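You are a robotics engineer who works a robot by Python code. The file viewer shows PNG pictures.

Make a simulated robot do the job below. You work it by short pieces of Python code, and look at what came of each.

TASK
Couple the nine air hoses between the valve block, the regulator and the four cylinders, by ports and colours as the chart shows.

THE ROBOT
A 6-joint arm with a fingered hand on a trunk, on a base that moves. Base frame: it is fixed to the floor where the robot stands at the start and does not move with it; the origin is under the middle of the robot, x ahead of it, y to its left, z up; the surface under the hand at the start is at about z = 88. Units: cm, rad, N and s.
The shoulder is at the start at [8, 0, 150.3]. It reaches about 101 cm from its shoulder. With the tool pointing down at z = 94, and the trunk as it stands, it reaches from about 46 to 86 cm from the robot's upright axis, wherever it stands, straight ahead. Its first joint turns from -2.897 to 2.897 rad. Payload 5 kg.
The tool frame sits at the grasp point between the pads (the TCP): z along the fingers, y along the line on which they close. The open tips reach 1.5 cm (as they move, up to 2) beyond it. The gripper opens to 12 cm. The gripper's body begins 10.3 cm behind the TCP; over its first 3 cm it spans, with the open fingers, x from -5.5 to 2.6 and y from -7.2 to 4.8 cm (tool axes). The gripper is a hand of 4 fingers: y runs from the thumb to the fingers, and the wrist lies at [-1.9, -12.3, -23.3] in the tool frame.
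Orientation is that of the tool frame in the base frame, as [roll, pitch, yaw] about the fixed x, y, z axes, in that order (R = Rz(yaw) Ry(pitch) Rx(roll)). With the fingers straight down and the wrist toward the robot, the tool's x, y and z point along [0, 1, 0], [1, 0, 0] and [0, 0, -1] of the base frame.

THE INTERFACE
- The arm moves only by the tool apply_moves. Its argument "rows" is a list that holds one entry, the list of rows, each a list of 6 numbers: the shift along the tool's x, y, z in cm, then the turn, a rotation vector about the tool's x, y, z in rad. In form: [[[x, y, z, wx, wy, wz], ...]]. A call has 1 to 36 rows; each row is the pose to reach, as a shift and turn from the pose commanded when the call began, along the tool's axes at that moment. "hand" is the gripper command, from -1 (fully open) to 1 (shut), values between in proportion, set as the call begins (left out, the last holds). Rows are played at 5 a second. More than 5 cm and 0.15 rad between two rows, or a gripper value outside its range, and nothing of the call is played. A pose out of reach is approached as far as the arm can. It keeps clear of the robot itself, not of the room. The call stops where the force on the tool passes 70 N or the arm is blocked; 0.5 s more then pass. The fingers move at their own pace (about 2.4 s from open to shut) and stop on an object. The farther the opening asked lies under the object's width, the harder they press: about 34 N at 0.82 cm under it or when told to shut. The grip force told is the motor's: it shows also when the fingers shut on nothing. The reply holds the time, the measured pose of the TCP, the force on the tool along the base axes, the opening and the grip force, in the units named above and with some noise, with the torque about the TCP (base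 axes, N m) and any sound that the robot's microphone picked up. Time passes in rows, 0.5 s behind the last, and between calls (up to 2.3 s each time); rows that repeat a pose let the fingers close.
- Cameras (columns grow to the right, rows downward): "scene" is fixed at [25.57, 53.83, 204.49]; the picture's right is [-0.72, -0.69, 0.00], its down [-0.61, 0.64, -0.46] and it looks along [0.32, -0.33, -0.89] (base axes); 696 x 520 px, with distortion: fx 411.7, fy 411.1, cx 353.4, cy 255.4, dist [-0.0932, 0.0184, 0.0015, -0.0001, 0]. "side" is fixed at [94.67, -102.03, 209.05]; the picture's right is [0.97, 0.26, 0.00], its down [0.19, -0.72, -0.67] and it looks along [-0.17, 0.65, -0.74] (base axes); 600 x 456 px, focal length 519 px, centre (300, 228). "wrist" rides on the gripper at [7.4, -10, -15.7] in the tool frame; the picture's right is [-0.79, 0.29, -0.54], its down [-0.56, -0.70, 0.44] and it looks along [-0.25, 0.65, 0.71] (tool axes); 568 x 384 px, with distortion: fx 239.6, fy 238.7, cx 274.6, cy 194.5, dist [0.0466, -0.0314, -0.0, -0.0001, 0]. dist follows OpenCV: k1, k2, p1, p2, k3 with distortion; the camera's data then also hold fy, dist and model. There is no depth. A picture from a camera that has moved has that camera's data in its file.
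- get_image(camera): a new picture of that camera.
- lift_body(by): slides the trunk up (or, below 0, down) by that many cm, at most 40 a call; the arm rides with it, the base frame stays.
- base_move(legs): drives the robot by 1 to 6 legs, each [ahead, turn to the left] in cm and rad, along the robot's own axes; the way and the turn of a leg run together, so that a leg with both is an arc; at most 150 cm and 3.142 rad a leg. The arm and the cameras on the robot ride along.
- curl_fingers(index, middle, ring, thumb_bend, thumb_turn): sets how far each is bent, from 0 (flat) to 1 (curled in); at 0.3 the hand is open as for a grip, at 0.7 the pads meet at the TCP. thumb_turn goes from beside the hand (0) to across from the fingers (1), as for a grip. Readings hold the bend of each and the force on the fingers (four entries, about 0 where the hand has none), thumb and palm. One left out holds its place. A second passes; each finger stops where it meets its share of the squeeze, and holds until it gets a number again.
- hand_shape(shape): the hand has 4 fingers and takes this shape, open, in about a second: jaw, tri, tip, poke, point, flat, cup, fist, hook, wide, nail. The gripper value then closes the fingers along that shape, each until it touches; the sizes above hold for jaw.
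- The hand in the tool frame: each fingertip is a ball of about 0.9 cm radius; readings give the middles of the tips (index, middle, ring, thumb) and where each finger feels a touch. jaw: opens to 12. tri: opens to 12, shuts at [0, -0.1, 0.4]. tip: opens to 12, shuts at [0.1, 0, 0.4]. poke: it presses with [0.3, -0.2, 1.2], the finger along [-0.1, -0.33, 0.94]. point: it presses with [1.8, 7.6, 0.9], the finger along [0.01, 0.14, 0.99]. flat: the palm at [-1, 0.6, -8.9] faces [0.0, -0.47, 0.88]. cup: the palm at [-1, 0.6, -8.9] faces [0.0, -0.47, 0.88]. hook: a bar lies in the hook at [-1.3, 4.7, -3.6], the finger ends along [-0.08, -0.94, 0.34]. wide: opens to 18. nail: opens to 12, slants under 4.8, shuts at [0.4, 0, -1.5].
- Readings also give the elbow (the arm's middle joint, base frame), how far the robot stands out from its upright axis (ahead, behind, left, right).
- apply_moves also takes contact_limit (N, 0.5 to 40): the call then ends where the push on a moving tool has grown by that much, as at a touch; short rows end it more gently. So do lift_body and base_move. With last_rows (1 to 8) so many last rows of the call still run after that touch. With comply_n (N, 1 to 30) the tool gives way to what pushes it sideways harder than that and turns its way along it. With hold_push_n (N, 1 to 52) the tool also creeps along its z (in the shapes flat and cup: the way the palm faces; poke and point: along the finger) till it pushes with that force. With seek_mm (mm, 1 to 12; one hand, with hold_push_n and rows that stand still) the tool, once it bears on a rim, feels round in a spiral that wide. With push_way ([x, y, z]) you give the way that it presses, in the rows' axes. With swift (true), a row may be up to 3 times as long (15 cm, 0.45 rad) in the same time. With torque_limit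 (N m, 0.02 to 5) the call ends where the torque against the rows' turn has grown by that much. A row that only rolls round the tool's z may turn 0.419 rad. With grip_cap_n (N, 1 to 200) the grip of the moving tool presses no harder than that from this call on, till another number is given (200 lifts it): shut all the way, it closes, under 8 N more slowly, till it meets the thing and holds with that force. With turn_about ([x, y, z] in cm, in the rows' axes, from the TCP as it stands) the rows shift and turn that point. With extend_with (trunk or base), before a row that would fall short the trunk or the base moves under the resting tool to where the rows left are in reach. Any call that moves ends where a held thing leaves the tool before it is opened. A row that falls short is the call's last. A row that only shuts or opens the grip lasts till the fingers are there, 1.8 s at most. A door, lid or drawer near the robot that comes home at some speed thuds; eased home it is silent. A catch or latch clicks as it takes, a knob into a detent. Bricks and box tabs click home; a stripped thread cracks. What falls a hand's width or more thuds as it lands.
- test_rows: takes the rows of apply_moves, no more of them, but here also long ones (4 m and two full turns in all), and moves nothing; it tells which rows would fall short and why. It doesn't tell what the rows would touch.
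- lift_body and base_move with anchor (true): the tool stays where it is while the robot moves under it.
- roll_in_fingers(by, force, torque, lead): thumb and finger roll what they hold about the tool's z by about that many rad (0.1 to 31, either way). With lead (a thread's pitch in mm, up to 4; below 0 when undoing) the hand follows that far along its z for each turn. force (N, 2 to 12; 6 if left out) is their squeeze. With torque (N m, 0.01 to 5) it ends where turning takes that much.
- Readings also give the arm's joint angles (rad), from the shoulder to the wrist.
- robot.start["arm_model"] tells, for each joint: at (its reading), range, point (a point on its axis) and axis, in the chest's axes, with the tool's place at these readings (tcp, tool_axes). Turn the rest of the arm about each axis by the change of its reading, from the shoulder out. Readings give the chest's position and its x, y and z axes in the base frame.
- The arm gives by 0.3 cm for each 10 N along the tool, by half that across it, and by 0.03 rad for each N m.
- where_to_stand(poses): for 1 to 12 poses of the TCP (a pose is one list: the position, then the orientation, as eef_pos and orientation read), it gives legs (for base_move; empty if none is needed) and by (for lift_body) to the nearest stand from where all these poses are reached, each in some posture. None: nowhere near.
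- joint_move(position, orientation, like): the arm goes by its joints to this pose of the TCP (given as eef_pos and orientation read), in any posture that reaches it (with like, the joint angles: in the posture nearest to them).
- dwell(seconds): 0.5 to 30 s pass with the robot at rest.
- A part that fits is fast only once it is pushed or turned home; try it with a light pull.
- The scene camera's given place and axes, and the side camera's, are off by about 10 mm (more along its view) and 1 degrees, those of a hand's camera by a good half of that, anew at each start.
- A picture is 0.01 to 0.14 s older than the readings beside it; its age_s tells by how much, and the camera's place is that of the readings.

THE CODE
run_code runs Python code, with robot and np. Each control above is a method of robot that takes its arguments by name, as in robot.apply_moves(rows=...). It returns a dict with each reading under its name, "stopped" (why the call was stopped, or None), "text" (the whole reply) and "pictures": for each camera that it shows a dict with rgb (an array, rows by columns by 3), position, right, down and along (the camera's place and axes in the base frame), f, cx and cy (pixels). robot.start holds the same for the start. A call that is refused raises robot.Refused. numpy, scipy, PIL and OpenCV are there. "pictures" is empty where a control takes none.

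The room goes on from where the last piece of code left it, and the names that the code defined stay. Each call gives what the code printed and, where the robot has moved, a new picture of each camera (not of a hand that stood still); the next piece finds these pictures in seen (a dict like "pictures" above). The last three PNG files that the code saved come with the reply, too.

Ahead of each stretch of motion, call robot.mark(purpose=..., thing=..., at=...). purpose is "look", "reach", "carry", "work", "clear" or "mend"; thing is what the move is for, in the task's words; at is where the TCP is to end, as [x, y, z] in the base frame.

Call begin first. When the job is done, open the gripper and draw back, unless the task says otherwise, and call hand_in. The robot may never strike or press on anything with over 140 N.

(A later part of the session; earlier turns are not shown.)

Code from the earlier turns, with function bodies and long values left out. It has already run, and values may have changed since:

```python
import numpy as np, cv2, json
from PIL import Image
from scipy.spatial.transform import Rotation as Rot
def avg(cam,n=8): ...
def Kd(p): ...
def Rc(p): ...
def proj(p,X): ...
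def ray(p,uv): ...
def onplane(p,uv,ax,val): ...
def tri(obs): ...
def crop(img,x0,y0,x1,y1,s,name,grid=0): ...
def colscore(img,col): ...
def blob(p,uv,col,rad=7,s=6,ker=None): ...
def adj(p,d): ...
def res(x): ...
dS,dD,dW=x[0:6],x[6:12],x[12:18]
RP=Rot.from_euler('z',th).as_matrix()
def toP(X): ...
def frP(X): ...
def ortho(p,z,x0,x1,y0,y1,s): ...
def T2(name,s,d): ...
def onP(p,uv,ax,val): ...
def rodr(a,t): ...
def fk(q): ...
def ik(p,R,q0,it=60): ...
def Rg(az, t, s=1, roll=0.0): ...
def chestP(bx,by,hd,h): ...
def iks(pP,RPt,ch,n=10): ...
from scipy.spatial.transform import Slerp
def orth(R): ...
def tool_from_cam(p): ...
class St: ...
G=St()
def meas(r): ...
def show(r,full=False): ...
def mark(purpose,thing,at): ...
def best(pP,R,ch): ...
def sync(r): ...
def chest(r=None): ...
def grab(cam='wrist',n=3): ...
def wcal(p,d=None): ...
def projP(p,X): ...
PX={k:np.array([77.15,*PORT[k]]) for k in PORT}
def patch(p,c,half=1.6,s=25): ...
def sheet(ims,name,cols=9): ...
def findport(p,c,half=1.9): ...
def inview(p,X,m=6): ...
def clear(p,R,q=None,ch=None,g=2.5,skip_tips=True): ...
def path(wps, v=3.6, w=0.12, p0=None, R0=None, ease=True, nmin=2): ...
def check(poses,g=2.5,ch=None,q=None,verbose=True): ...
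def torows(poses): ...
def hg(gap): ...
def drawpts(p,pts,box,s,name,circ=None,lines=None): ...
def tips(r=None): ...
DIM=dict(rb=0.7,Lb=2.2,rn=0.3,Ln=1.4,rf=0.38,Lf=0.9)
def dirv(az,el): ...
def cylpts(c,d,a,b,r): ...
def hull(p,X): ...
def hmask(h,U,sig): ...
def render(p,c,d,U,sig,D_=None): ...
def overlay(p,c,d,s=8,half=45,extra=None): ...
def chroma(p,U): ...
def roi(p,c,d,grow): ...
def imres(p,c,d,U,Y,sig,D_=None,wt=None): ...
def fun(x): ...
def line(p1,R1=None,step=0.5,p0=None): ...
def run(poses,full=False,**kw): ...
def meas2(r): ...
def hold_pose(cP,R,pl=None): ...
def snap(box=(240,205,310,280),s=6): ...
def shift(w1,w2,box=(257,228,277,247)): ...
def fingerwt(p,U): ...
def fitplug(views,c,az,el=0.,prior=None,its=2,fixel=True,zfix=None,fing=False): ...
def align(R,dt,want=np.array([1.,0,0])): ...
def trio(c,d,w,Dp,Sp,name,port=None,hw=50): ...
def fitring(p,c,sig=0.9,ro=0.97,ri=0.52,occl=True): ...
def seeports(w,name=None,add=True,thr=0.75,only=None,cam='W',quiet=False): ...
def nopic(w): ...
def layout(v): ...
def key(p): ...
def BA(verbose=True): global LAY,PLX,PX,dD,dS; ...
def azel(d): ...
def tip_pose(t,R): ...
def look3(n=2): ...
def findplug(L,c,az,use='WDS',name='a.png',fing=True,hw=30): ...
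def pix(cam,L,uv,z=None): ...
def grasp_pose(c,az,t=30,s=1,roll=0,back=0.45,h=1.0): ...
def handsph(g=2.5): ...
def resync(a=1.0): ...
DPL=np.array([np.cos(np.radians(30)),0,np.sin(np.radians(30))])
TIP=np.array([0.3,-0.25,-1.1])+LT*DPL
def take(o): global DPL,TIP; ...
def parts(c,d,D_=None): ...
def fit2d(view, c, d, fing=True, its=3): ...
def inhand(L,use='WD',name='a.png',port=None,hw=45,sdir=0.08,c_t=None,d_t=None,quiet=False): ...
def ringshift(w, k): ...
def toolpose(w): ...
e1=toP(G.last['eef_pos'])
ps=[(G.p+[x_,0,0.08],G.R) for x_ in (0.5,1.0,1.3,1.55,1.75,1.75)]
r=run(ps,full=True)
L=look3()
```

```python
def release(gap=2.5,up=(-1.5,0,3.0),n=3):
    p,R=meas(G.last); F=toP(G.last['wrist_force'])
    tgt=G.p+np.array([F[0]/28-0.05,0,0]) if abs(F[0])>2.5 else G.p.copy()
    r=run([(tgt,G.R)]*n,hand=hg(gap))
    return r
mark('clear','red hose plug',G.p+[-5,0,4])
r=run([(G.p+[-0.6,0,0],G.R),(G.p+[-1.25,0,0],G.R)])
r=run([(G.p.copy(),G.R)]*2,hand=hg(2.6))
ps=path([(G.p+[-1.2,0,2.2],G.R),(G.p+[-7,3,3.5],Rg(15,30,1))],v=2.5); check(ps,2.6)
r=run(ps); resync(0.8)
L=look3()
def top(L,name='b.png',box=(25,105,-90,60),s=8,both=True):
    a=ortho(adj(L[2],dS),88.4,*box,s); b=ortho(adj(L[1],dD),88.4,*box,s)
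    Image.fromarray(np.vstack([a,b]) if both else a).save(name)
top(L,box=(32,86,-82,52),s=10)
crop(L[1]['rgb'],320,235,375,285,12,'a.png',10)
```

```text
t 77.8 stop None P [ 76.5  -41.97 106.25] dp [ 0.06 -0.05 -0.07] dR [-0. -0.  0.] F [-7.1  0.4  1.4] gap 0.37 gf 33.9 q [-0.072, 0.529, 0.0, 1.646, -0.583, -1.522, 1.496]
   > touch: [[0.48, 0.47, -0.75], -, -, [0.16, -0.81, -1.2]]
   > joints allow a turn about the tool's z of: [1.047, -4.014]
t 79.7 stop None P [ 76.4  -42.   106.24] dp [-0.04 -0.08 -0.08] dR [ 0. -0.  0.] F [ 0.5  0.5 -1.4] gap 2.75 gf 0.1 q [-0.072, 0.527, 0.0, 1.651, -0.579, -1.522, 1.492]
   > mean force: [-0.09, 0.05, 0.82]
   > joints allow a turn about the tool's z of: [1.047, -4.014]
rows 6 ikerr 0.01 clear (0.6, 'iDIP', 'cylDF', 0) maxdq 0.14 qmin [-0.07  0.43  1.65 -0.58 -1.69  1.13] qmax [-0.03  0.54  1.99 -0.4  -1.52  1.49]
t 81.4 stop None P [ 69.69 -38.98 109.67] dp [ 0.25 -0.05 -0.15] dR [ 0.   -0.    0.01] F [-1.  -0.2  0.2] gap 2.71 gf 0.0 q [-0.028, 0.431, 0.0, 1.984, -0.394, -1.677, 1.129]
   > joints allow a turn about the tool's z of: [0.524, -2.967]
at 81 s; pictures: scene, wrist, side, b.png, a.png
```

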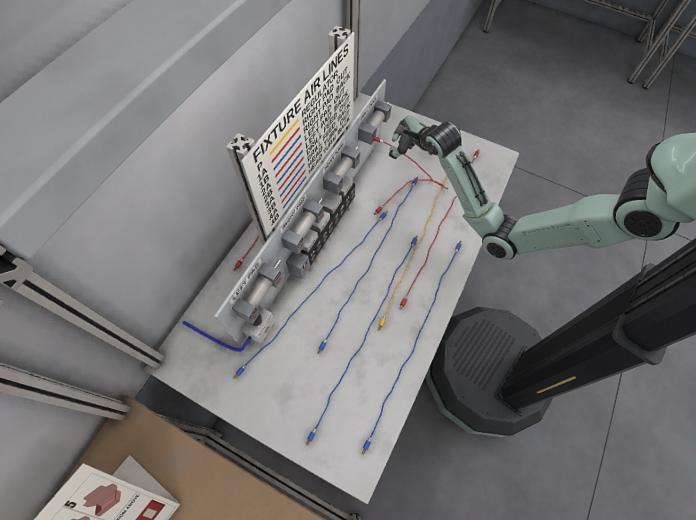

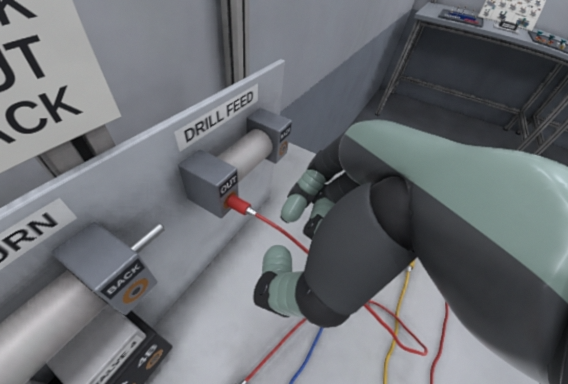

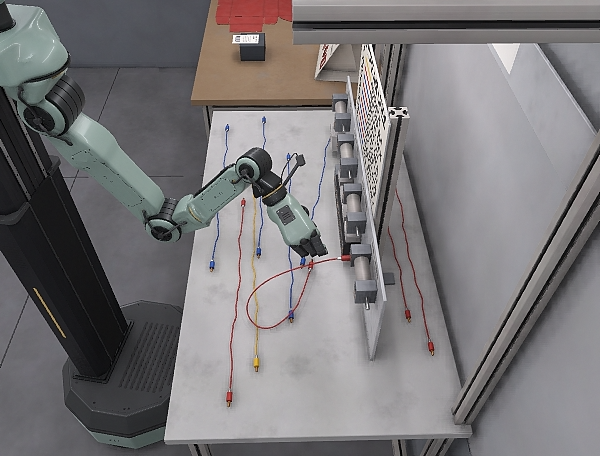

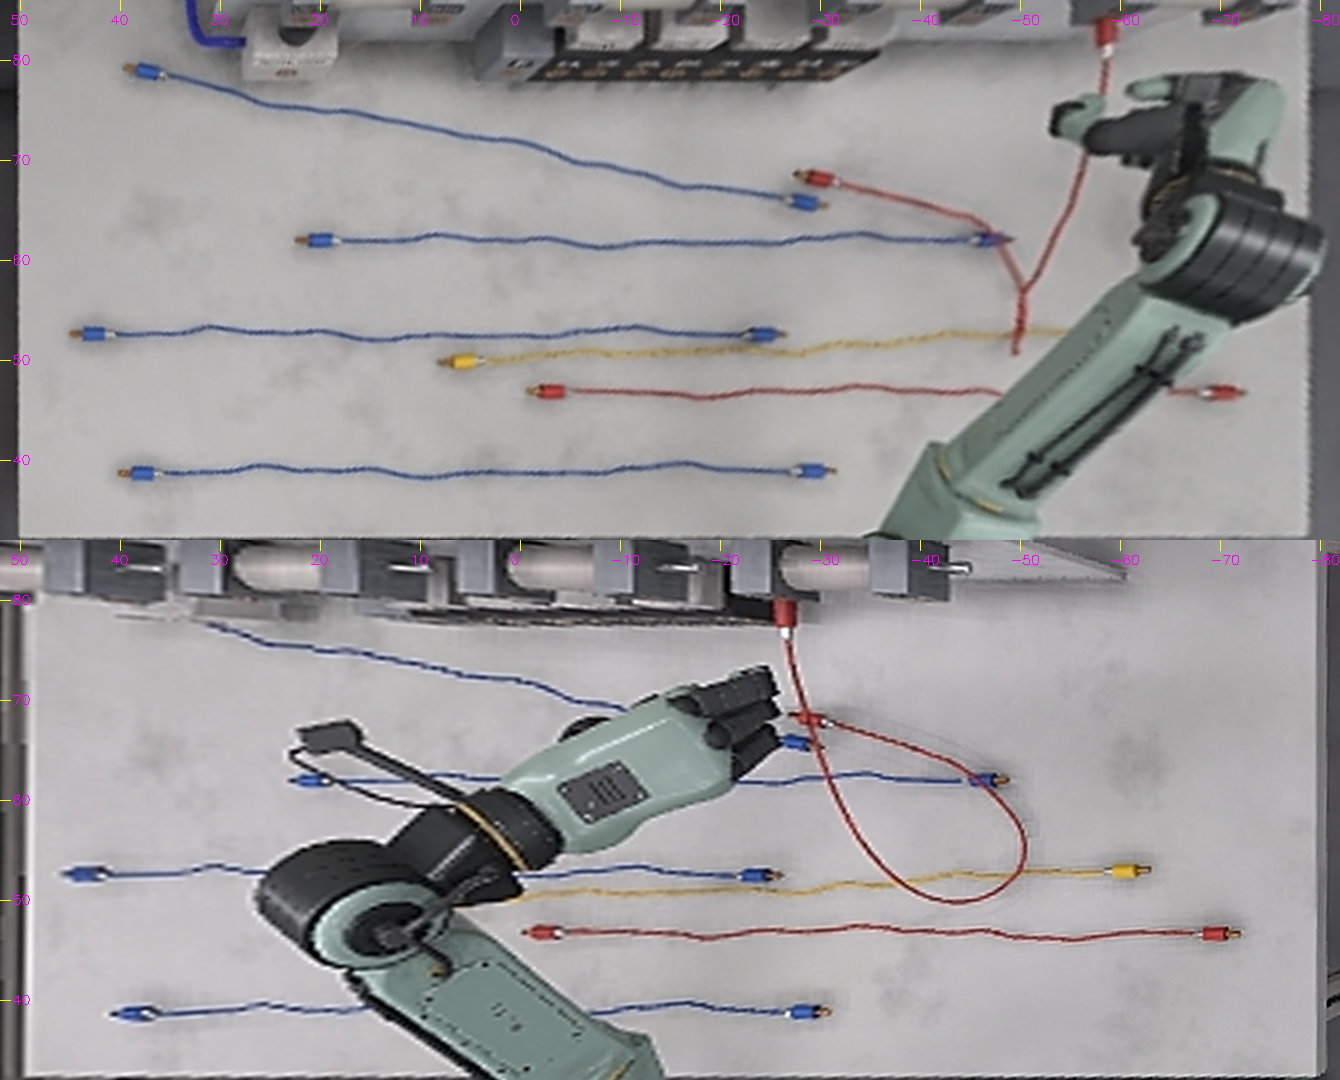

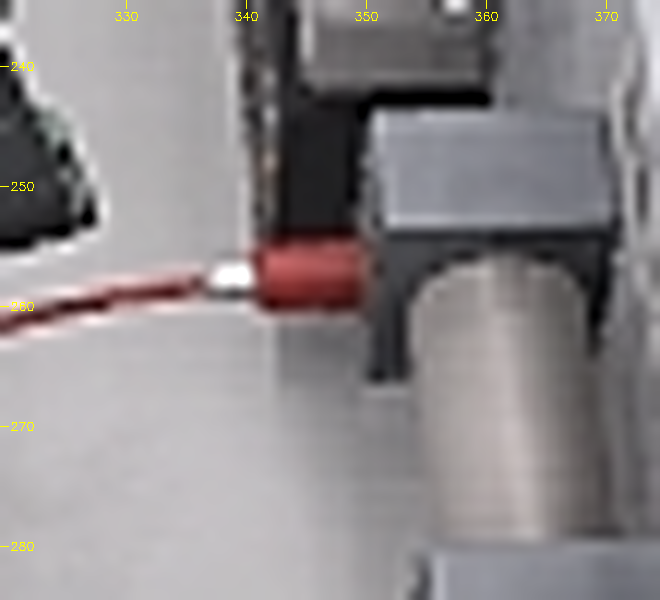

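```python
seeports(L[0],quiet=True,only=['HTb','DFb','4B'])
# the seated plug gives the fixed cameras a reference at this port
SEAT={}
def seatref(L,k,use='DS'):
    c=PX[k]-[DIM['Lb']/2+0.1,0,0]; d=np.array([1.,0,0]); out={}
    for n,v in (('W',(wcal(L[0]),0.9,4)),('D',(adj(L[1],dD),0.7,3)),('S',(adj(L[2],dS),0.8,3))):
        if n in use:
            D0_=dict(DIM); DIM['Ln']=0.2
            ck,dk=fit2d(v,c,d); DIM.update(D0_); out[n]=ck-c; print(k,n,(ck-c).round(2),end=' | ')
    print(); SEAT[k]=out
seatref(L,'DFo','WDS')
cR,azR=findplug(L,np.array([68.2,-29.5]),78,'SD','a.png')
cB,azB=findplug(L,np.array([65.7,-28.0]),-98,'S',None)
tgt,Rgr=grasp_pose(cR,azR,t=32,back=0.8)
ps=path([(np.array([67,-31,104]),Rg(50,28,1)),(tgt+[0,1,7],Rgr)],v=3.0,w=0.14); e,wst,qs=check(ps,2.4)
mark('reach','red hose plug',tgt)
if e<0.3 and wst[0]>1: r=run(ps); resync(0.6)
L=look3(); crop(L[0]['rgb'],180,150,340,300,6,'b.png',10)
```

```text
DFo W [0.29 0.09 0.09] | DFo D [ 0.01 -0.03 -0.02] | DFo S [0.11 0.03 0.02] | 
S [ 68.09 -29.57] 78.1 | D [ 68.08 -29.57] 75.0 | all [ 68.09 -29.57] 75.6
S [ 65.76 -28.05] -100.5 | all [ 65.76 -28.05] -100.5
rows 10 ikerr 0.02 clear (3.6, 'iPIP', 'valve', 9) maxdq 0.15 qmin [-0.03  0.25  1.71 -0.39 -1.68  0.14] qmax [ 0.16  0.43  2.08  0.51 -1.33  1.13]
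t 83.7 stop None P [ 68.01 -28.93  94.66] dp [ 0.04 -0.03  0.12] dR [ 0.01 -0.    0.  ] F [-0.3 -0.2  0.5] gap 2.71 gf 0.1 q [0.162, 0.272, 0.0, 1.712, 0.524, -1.33, 0.141]
   > joints allow a turn about the tool's z of: [1.396, -1.92]
at 84 s; pictures: scene, wrist, side, a.png, b.png
```

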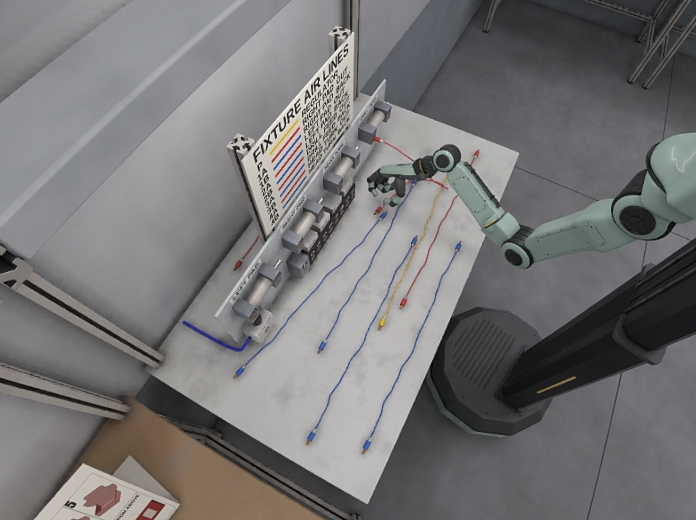

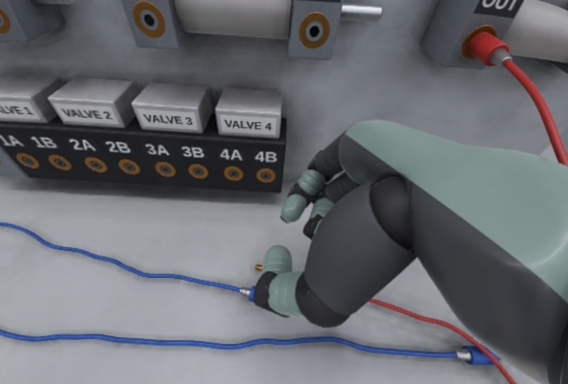

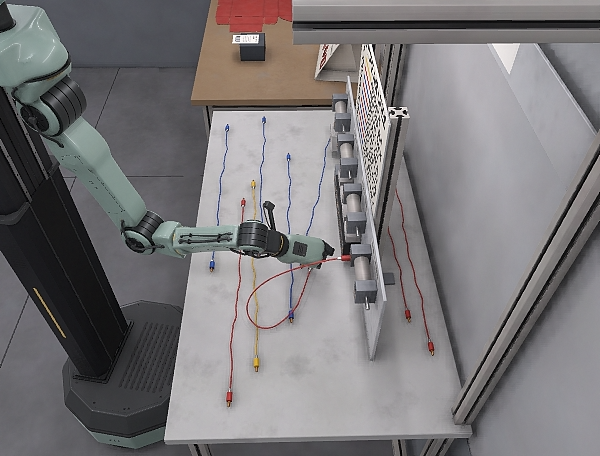

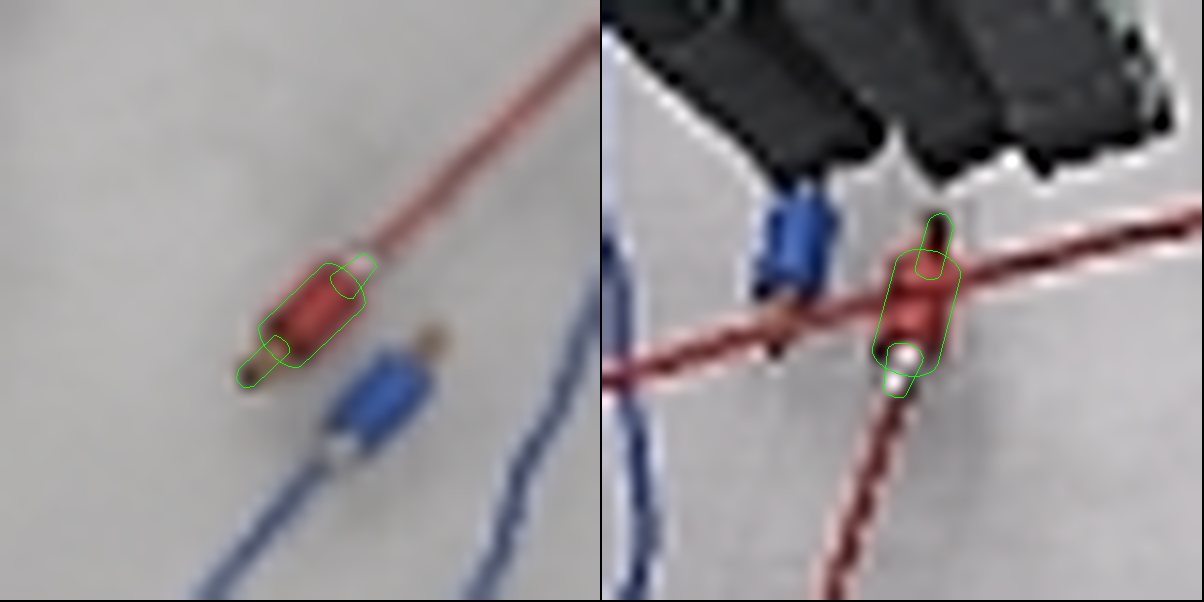

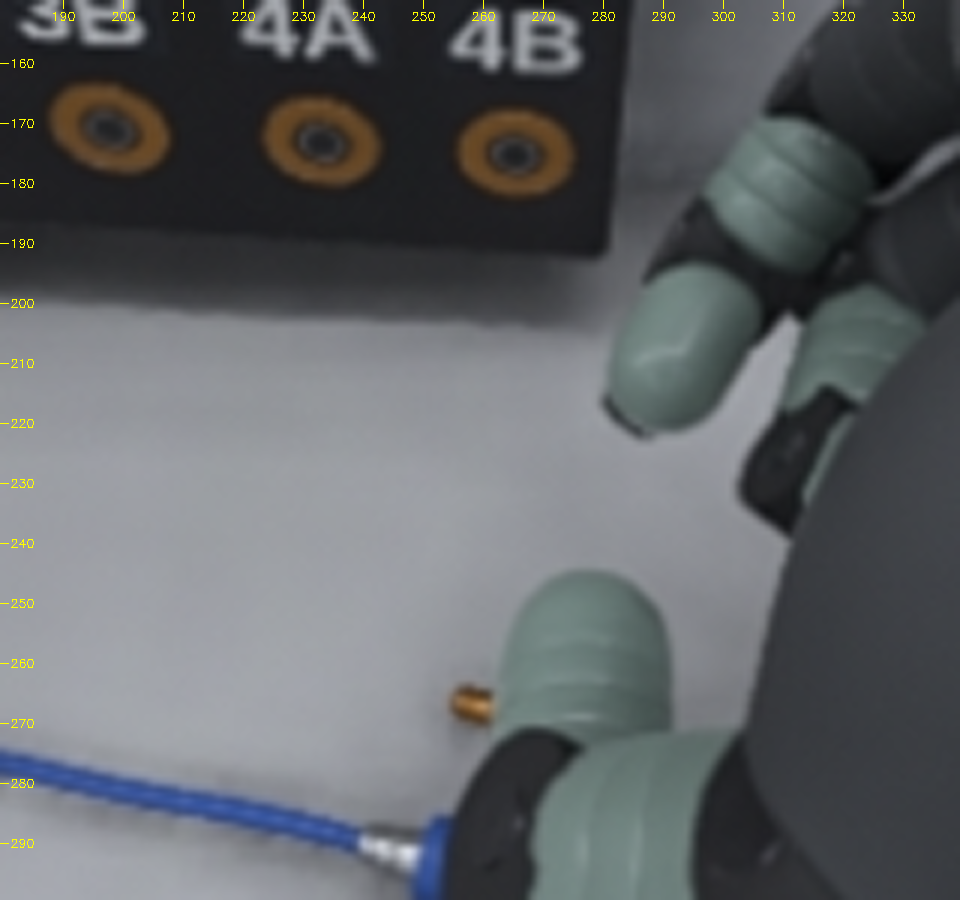

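```python
seeports(L[0],only=['1A','1B','2A','2B','3A','3B','4A','4B','HTo','HTb','RPb']); x=BA()
azR=77; tgt,Rgr=grasp_pose(cR,azR,t=32,back=0.8,h=1.07); d=dirv(np.radians(azR),0)
ps=path([(tgt-1.7*d+[0,0,2.2],Rgr),(tgt-1.7*d+[0,0,0.35],Rgr)],v=2.0)+[(tgt-s_*d+[0,0,0.2],Rgr) for s_ in (1.2,0.7,0.3,0)]
check(ps,2.4)
r=run(ps,hand=hg(2.3),contact_limit=5)
wa,a=snap((215,185,335,310),6)
```

```text
1A [-0.16  0.07] [0.9 1. ]; 1B [-0.12  0.06] [0.89 1.  ]; 2A [-0.09  0.05] [0.9 1. ]; 2B [-0.06  0.04] [0.9 1. ]; 3A [-0.04  0.02] [0.91 1.  ]; 3B [-0.02  0.  ] [0.9 1. ]; 4A [ 0.01 -0.01] [0.9 1. ]; 4B [ 0.02 -0.02] [0.9 1. ]; HTo [-0.02 -0.04] [0.83 1.  ]; HTb [ 0.03 -0.06] [0.84 1.  ]; 
rms 0.3750979893125577 
dS [ 0.58   0.67   0.671 -0.01   0.009  0.008] 
dD [ 0.017 -0.306  0.503  0.007 -0.009  0.004] 
dW [-0.258  0.096 -0.202 -0.007  0.01  -0.004] [0.051 0.05  0.089 0.002 0.001 0.002] 
LAY [ 77.086   0.    -14.508  93.57  107.336   7.477   3.588  22.453  11.164 -13.781   2.949  24.473  93.56   93.621] 
 [0.073 0.002 0.073 0.081 0.068 0.02  0.014 0.054 0.032 0.072 0.114 0.189 0.091 0.197] 88.70847986651758 
 [[ 0.    -0.063  0.026 -0.002 -0.001 -0.   ]
 [ 0.048  0.039 -0.014  0.    -0.001 -0.   ]
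 [ 0.01   0.048 -0.02  -0.001  0.002 -0.001]
 [ 0.025 -0.018 -0.016  0.    -0.    -0.   ]
 [-0.035 -0.006 -0.004 -0.     0.     0.   ]
 [ 0.045  0.096 -0.016  0.001 -0.     0.001]
 [-0.077 -0.061  0.024 -0.001  0.001 -0.002]
 [-0.01  -0.028  0.033 -0.001 -0.     0.002]
 [-0.047 -0.009 -0.052  0.     0.001 -0.001]
 [ 0.026  0.013  0.035 -0.    -0.001  0.   ]]
rows 10 ikerr 0.01 clear (0.5, 'tIP', 'table', 6) maxdq 0.05 qmin [ 0.16  0.25  1.53  0.52 -1.33 -0.03] qmax [ 0.22  0.27  1.71  0.59 -1.19  0.14]
t 87.8 stop None P [ 67.96 -29.93  87.78] dp [-0.02 -0.02 -0.03] dR [-0.   -0.01  0.01] F [ 0.8 -0.2  0.3] gap 2.33 gf 0.0 q [0.185, 0.255, 0.0, 1.534, 0.581, -1.183, -0.012]
   > joints allow a turn about the tool's z of: [2.443, -1.396]
at 88 s; pictures: scene, wrist, side, tmp.png
```

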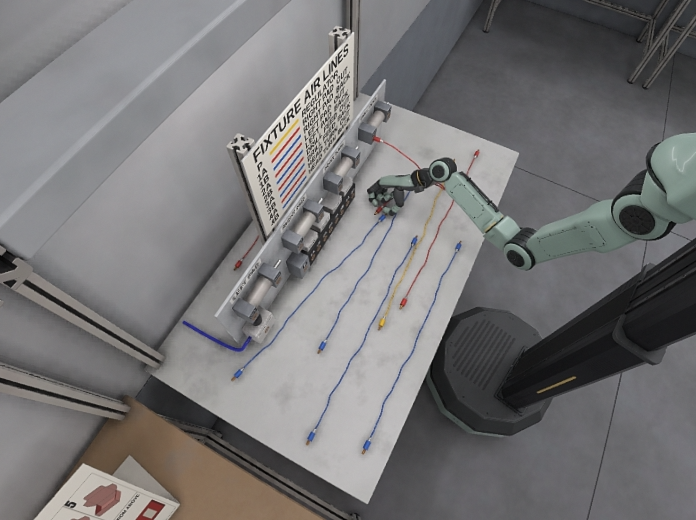

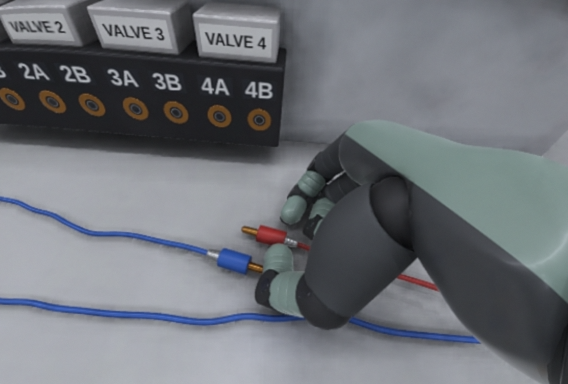

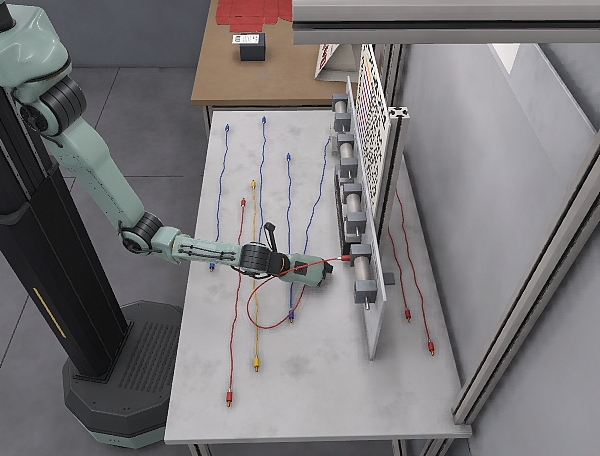

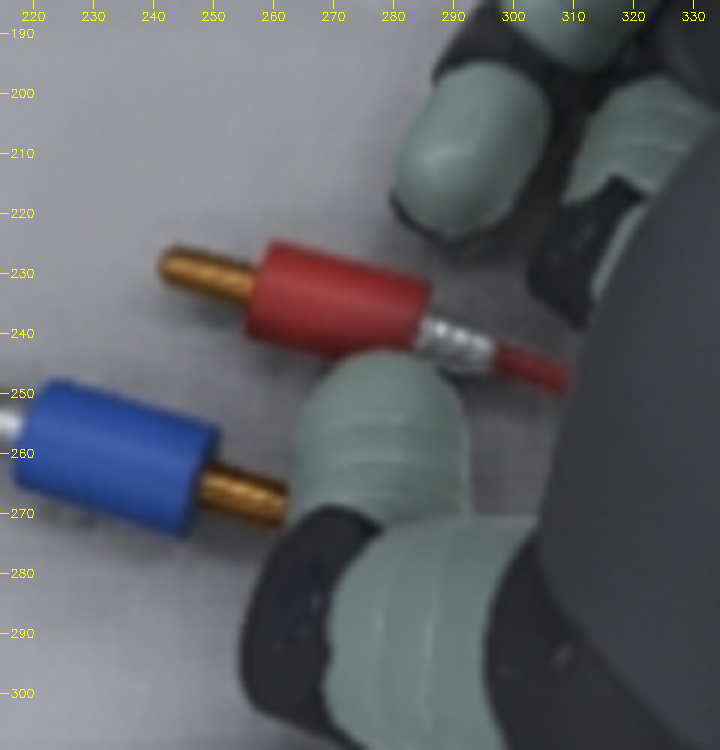

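```python
def pick(shift=(0,0,0),cap=5,lift=(0.6,1.4,2.4),cap2=14):
    down=[float(v) for v in G.R.T@np.array([0,0,-1.])]; R=G.R.copy()
    p=G.p+np.array(shift)
    r=run([(p,R)]*5,hold_push_n=3,push_way=down); G.R=R
    r=run([(G.p.copy(),R)]*6,hand=1.0,grip_cap_n=cap,hold_push_n=3,push_way=down); G.R=R
    print('   finger forces',r['finger forces'])
    if lift:
        r=run([(G.p+[0,0,h],R) for h in lift],hand=1.0,grip_cap_n=cap2); resync(1.0); G.R=R
    return r
r=pick(0.38*d+[0,0,-0.1])
mark('carry','red hose plug',PX['3A']-[1,0,0])
CY=np.array([0.42,-0.16,-1.16]); D32=np.array([np.cos(np.radians(32)),0,np.sin(np.radians(32))])
L=look3(); o=inhand(L,'WS','a.png',c_t=CY+0.4*D32,d_t=D32)
```

```text
t 89.2 stop None P [ 68.1  -29.53  87.64] dp [0. 0. 0.] dR [0. 0. 0.] F [ 0.2 -1.3  3.1] gap 2.33 gf 0.1 q [0.176, 0.253, 0.0, 1.529, 0.578, -1.173, -0.01]
   > mean force: [0.12, -0.33, 2.71]
   > touch: [-, -, -, [-0.17, -2.42, -0.69]]
   > joints allow a turn about the tool's z of: [2.443, -1.396]
t 91.5 stop None P [ 68.09 -29.57  87.59] dp [0. 0. 0.] dR [0. 0. 0.] F [0.3 1.1 2.5] gap 0.81 gf 5.0 q [0.178, 0.253, 0.0, 1.527, 0.579, -1.173, -0.01]
   > mean force: [0.28, 0.29, 2.56]
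   > touch: [[0.45, 0.52, -1.34], -, -, [0.08, -1.06, -1.29]]
   > joints allow a turn about the tool's z of: [2.443, -1.396]
   finger forces [4.7, 0.0, 0.0, 0.0, 6.6, 0.0]
t 92.6 stop None P [ 68.05 -29.47  89.57] dp [-0.04  0.11 -0.42] dR [-0.   -0.01  0.01] F [-0.2 -0.4  0.2] gap 0.64 gf 6.6 q [0.176, 0.258, 0.0, 1.585, 0.565, -1.225, 0.026]
   > touch: [[0.37, 0.51, -1.23], -, -, [0.17, -0.83, -1.33]]
   > joints allow a turn about the tool's z of: [1.92, -1.571]
WS az,el [78.9 -3.1] tip [ 68.43 -27.12  90.64] tool c [ 0.56 -0.09 -0.9 ] res 1.3
at 93 s; pictures: scene, wrist, side, a.png
```

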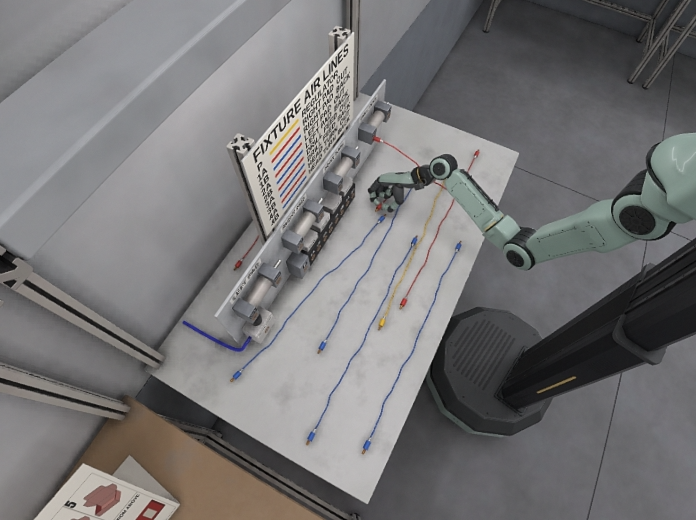

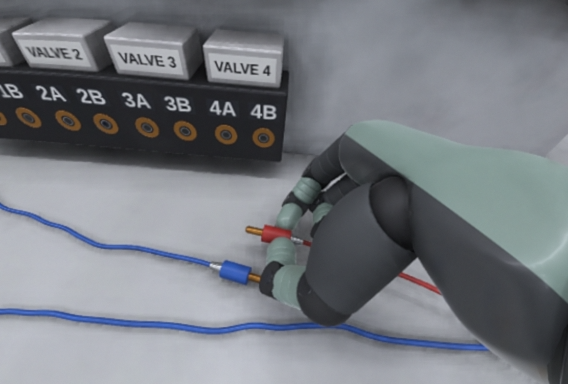

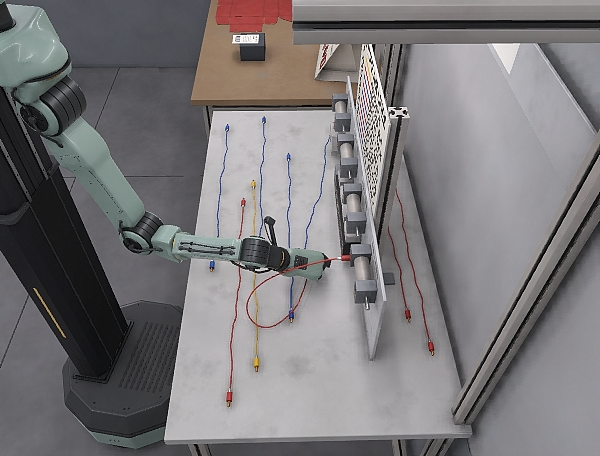

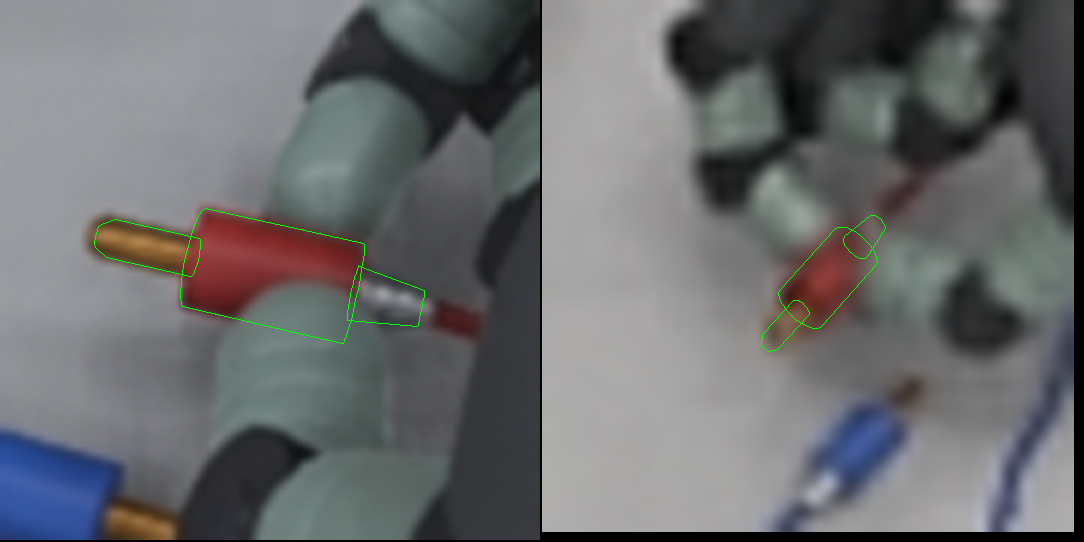

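```python
def goto_port(k,roll,via=(),s=1,gap=1.5,v=3.0,w=0.13,go=True,minclear=0.8):
    port=PX[k]; t=np.degrees(np.arctan2(DPL[2],abs(DPL[0]))); Rin=align(Rg(0,t,s,roll),DPL)
    ps=path(list(via)+[(tip_pose(port-[gap+3.0,0,-0.3],Rin),Rin),(tip_pose(port-[gap,0,0],Rin),Rin)],v=v,w=w); e,wst,qs=check(ps,1)
    fin=clear(tip_pose(port+[1.45,0,0],Rin),Rin,g=1.2); print('final clearance',fin); check([(tip_pose(port+[2.2,0,0],Rin),Rin)],1,q=qs[-1])
    if go and e<0.3 and wst[0]>minclear:
        mark('carry',THING,port-[1,0,0]); r=run(ps); return r
    print('NOT MOVED')
THING='red hose plug'
take(o)
r=goto_port('3A',10,via=[(G.p+[-0.5,3,2.5],None)])
def aim(k,use='WD',ring=True,name='a.png',sdir=0.06):
    L=look3(); port=PX[k]
    if ring: L=(ringshift(L[0],k),L[1],L[2])
    for u in ('W',): inhand(L,u,None,port,sdir=sdir)
    o=inhand(L,use,name,port,hw=60,sdir=sdir); return L,o
L,o=aim('3A')
```

```text
TIP [ 2.56 -0.16  0.5 ] DPL [ 0.82 -0.03  0.57] t 35.1
rows 14 ikerr 0.02 clear (2.7, 'tIP', 'table', 0) maxdq 0.21 qmin [-0.52  0.11  1.49 -0.65 -1.6   0.03] qmax [ 0.18  0.4   1.87  0.56 -1.16  2.07]
final clearance (0.6, 'tIP', 'valve')
rows 1 ikerr 0.0 clear (-0.2, 'tIP', 'valve', 0) maxdq 0.15 qmin [-0.5   0.4   1.34 -0.65 -1.55  2.07] qmax [-0.48  0.5   1.49 -0.64 -1.49  2.09]
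t 95.8 stop None P [ 73.22 -16.43  92.51] dp [ 0.02 -0.07  0.  ] dR [0.   0.   0.01] F [-0.3 -0.  -0.5] gap 0.48 gf 6.3 q [-0.499, 0.407, 0.0, 1.487, -0.642, -1.555, 2.063]
   > touch: [[0.41, 0.39, -1.15], -, -, [0.2, -0.84, -1.29]]
   > joints allow a turn about the tool's z of: [1.222, -1.571]
ring 3A shift [-0.02  0.06 -0.03] [43.97  0.86  1.  ]
W az,el [-0.2 -0.5] tip [ 75.8  -16.48  93.77] tool c [ 0.7  -0.24 -0.9 ] res 0.6 ('tip-port', array([-1.28, -0.03,  0.2 ]))
WD az,el [-0.1  0.1] tip [ 75.79 -16.44  93.88] tool c [ 0.72 -0.3  -0.97] res 0.8 ('tip-port', array([-1.3 ,  0.01,  0.31]))
at 96 s; pictures: scene, wrist, side, a.png
```

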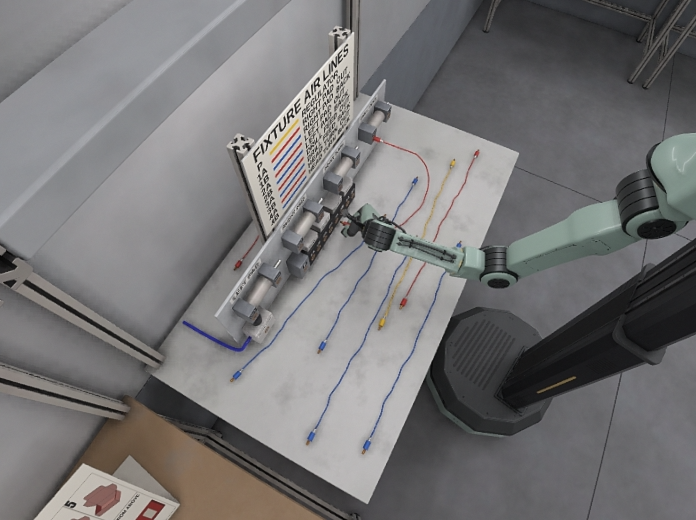

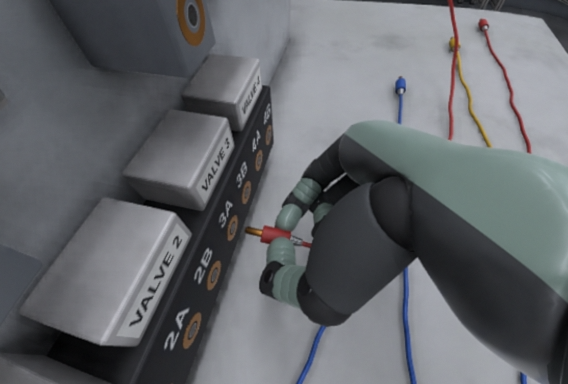

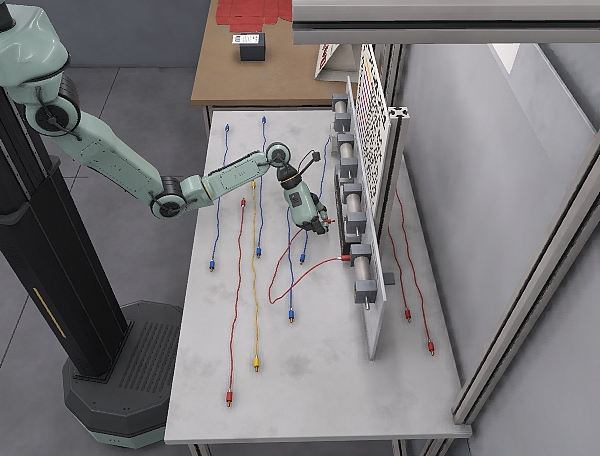

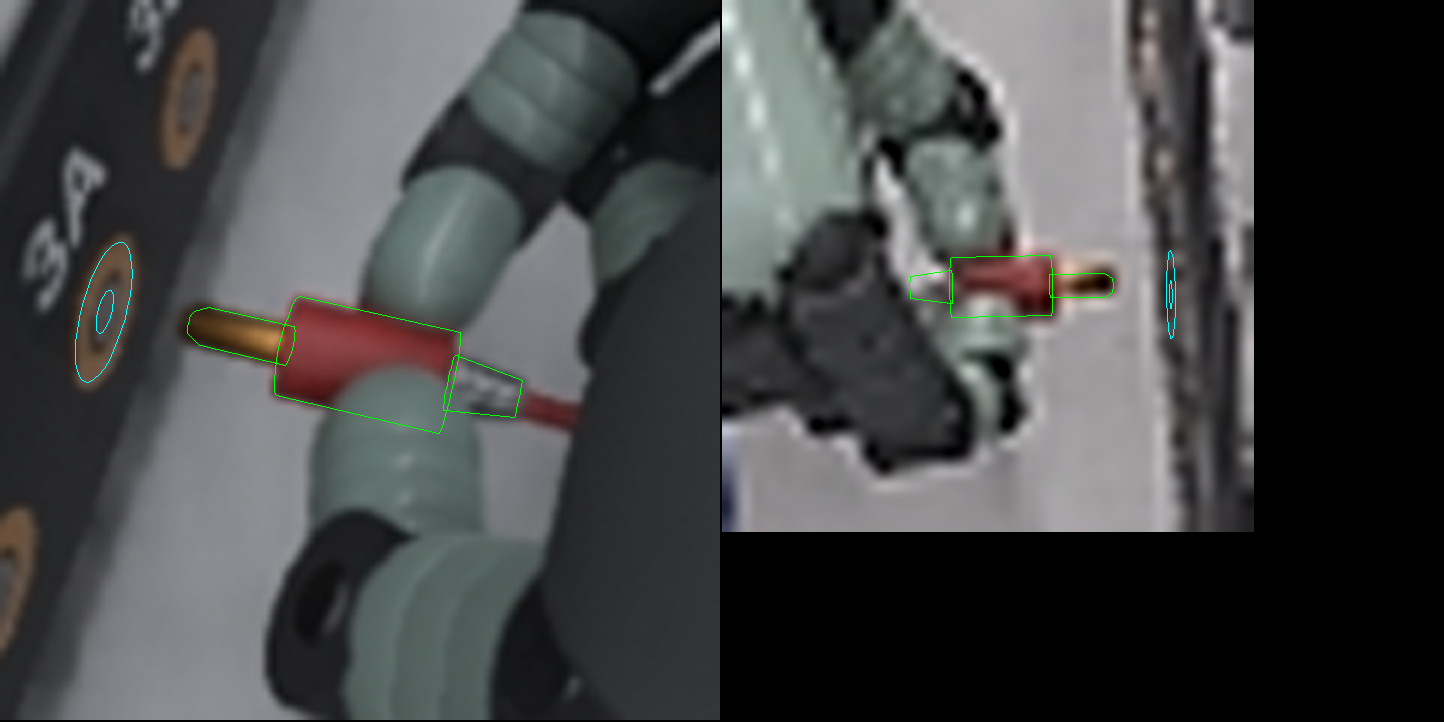

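```python
def enter(k,o,bias=(0,0,0),lim=4.5):
    take(o); port=PX[k]+np.array(bias); Rin=align(G.R,DPL); G.e0=toP(G.last['eef_pos']); G.gap=port[0]-o[2][0]; G.tip0=G.e0+RP.T@Rot.from_euler('xyz',G.last['orientation']).as_matrix()@TIP
    mark('work',f'{THING} into {k}',port-[1,0,0])
    a=tip_pose(port-[0.5,0,0],Rin); n=max(int(np.ceil(np.linalg.norm(a-G.p)/0.45)),2); sl=Slerp([0,1],Rot.from_matrix([G.R,Rin]))
    ps=[]
    for i in range(1,n+1):
        f=i/n; g=min(1,f*1.5); t0=o[2]; t=np.r_[t0[0]+f*(port[0]-0.5-t0[0]),t0[1:]+g*(port[1:]-t0[1:])]; R=sl(g).as_matrix(); ps.append((tip_pose(t,R),R))
    ps+=[(tip_pose(port+[-0.5+0.2*i,0,0],Rin),Rin) for i in range(1,7)]
    r=run(ps,hand=1.0,grip_cap_n=18,contact_limit=lim); return depth()
def depth():
    t=toP(G.last['eef_pos'])+RP.T@Rot.from_euler('xyz',G.last['orientation']).as_matrix()@TIP; dp=t[0]-G.tip0[0]-G.gap; print('   depth',round(dp,2)); return dp
def home(lim=24):
    F0=toP(G.last['wrist_force']); dp=depth()
    ps=[(G.p+[0.05,0,0],G.R)]+[(G.p+[0.05+0.22*i,0,0],G.R) for i in range(1,int((1.35-dp+1.25)/0.22)+1)]
    r=run(ps,hand=1.0,grip_cap_n=200,contact_limit=lim); depth(); print('   finger forces',r['finger forces'])
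    return 'snap' in r['text']
def tug():
    F=toP(G.last['wrist_force'])[0]; dx=(F-6)/24
    r=run([(G.p+[dx*0.5,0,0],G.R),(G.p+[dx,0,0],G.R),(G.p+[dx,0,0],G.R)]); depth()
    return toP(r['wrist_force'])[0]
dp=enter('3A',o,bias=(0,0,0.04))
if dp>0.25:
    ok=home(); print('snap',ok)
    w1_,a=snap((225,195,320,280),6)
    if ok:
        f=tug(); w2_,b=snap((225,195,320,280),6); sheet([a,b],'tmp.png')
else: snap((225,195,320,280),8)
```

```text
TIP [ 2.73 -0.36  0.42] DPL [ 0.82 -0.02  0.57] t 34.7
t 98.2 stop stopped in row 8: the force on the tool changed by as much as was asked; the commanded pose now lies on the row's line, as far along as the tool got P [ 74.92 -16.4   92.34] dp [ 0.    0.13 -0.02] dR [-0. -0. -0.] F [-0.4  0.5  0.6] gap 0.5 gf 15.1 q [-0.489, 0.445, 0.0, 1.414, -0.641, -1.52, 2.075]
   > touch: [[0.28, 0.4, -1.02], -, -, [0.46, -0.8, -1.06]]
   > joints allow a turn about the tool's z of: [1.222, -1.571]
   > stopped in row 8: the force on the tool changed by as much as was asked; the commanded pose now lies on the row's line, as far along as the tool got
   depth 0.4
   depth 0.4
t 100.9 stop stopped in row 11: the force on the tool changed by as much as was asked; the commanded pose now lies on the row's line, as far along as the tool got P [ 75.89 -16.42  92.36] dp [ 0.    0.11 -0.  ] dR [-0.01  0.   -0.01] F [-9.9  2.5  2.6] gap 0.39 gf 33.8 q [-0.487, 0.473, 0.0, 1.368, -0.644, -1.513, 2.084]
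   > touch: [[0.4, 0.49, -0.94], -, -, [0.37, -0.93, -1.07]]
   > joints allow a turn about the tool's z of: [1.222, -1.571]
   > stopped in row 11: the force on the tool changed by as much as was asked; the commanded pose now lies on the row's line, as far along as the tool got
   depth 1.38
   finger forces [34.2, 0.0, 0.0, 0.0, 34.0, 0.1]
snap False
at 101 s; pictures: scene, wrist, side, tmp.png
```

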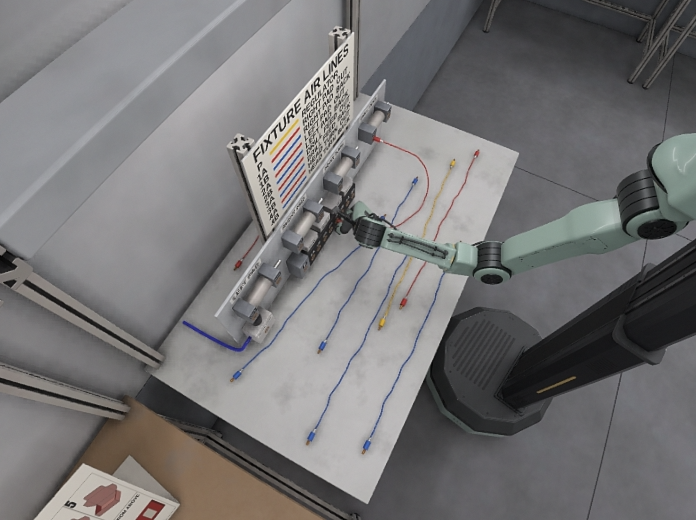

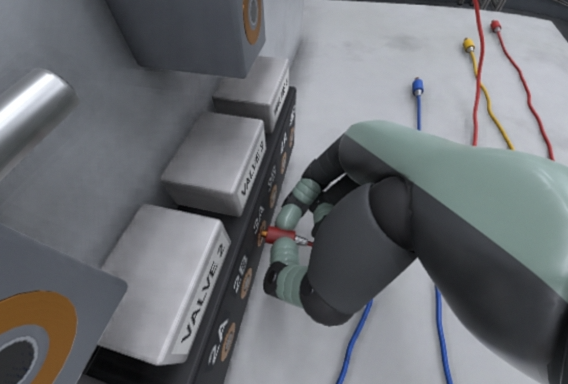

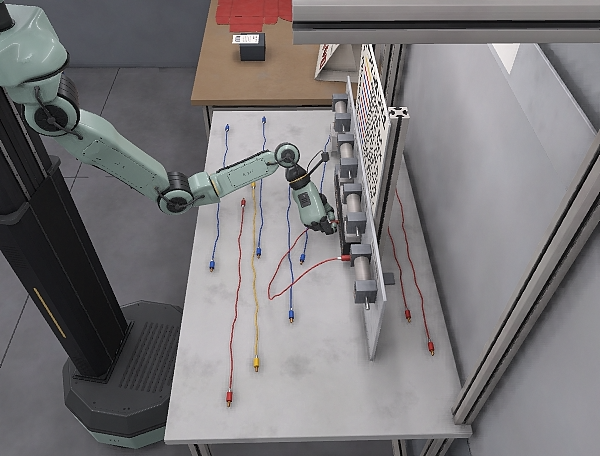

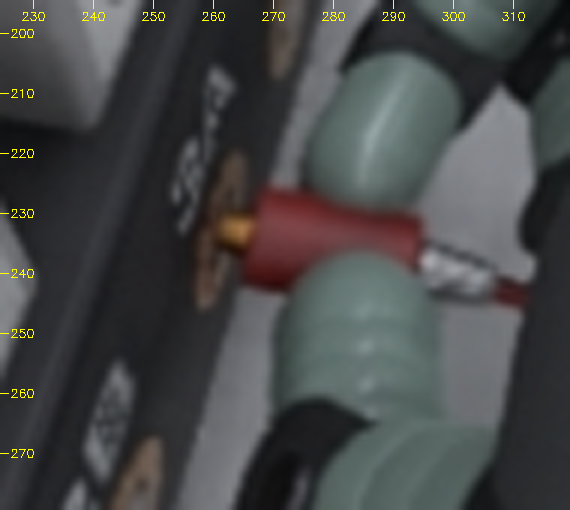

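```python
def home(lim=34,reach=None,side=(0,0)):
    F0=toP(G.last['wrist_force']); dp=depth(); tot=reach or (1.85-dp+(lim+F0[0])/27); n=int(np.ceil(tot/0.25))
    ps=[(G.p+[0.05,*side],G.R)]+[(G.p+[0.05+tot*i/n,*side],G.R) for i in range(1,n+1)]
    r=run(ps,hand=1.0,grip_cap_n=200,contact_limit=float(min(40,lim+min(F0[0],0)))); depth(); print('   finger forces',r['finger forces'])
    return 'snap' in r['text']
ok=home(35,side=(0.05,0.05)); print('snap',ok)
w1_,a=snap((225,195,320,280),6)
if ok:
    f=tug(); w2_,b=snap((225,195,320,280),6); sheet([a,b],'tmp.png')
```

```text
depth 1.38
t 102.6 stop None P [ 76.42 -16.31  92.4 ] dp [-0.93  0.16 -0.01] dR [-0.    0.01 -0.01] F [-25.7   1.9   2.4] gap 0.42 gf 34.1 q [-0.483, 0.499, 0.0, 1.328, -0.642, -1.506, 2.089]
   > touch: [[0.35, 0.47, -0.91], -, -, [0.12, -0.74, -1.06]]
   > joints allow a turn about the tool's z of: [1.222, -1.571]
   > heard: snap
   depth 1.91
   finger forces [35.9, 0.0, 0.1, 0.0, 36.4, 0.0]
snap True
t 103.4 stop None P [ 76.35 -16.42  92.43] dp [0.33 0.06 0.02] dR [-0.    0.   -0.01] F [1.8 1.4 2.4] gap 0.27 gf 33.9 q [-0.485, 0.482, 0.0, 1.36, -0.644, -1.511, 2.084]
   > touch: [[0.41, 0.5, -0.93], -, -, [0.08, -0.81, -1.2]]
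   > joints allow a turn about the tool's z of: [1.222, -1.571]
   depth 1.84
at 103 s; pictures: scene, wrist, side, tmp.png
```

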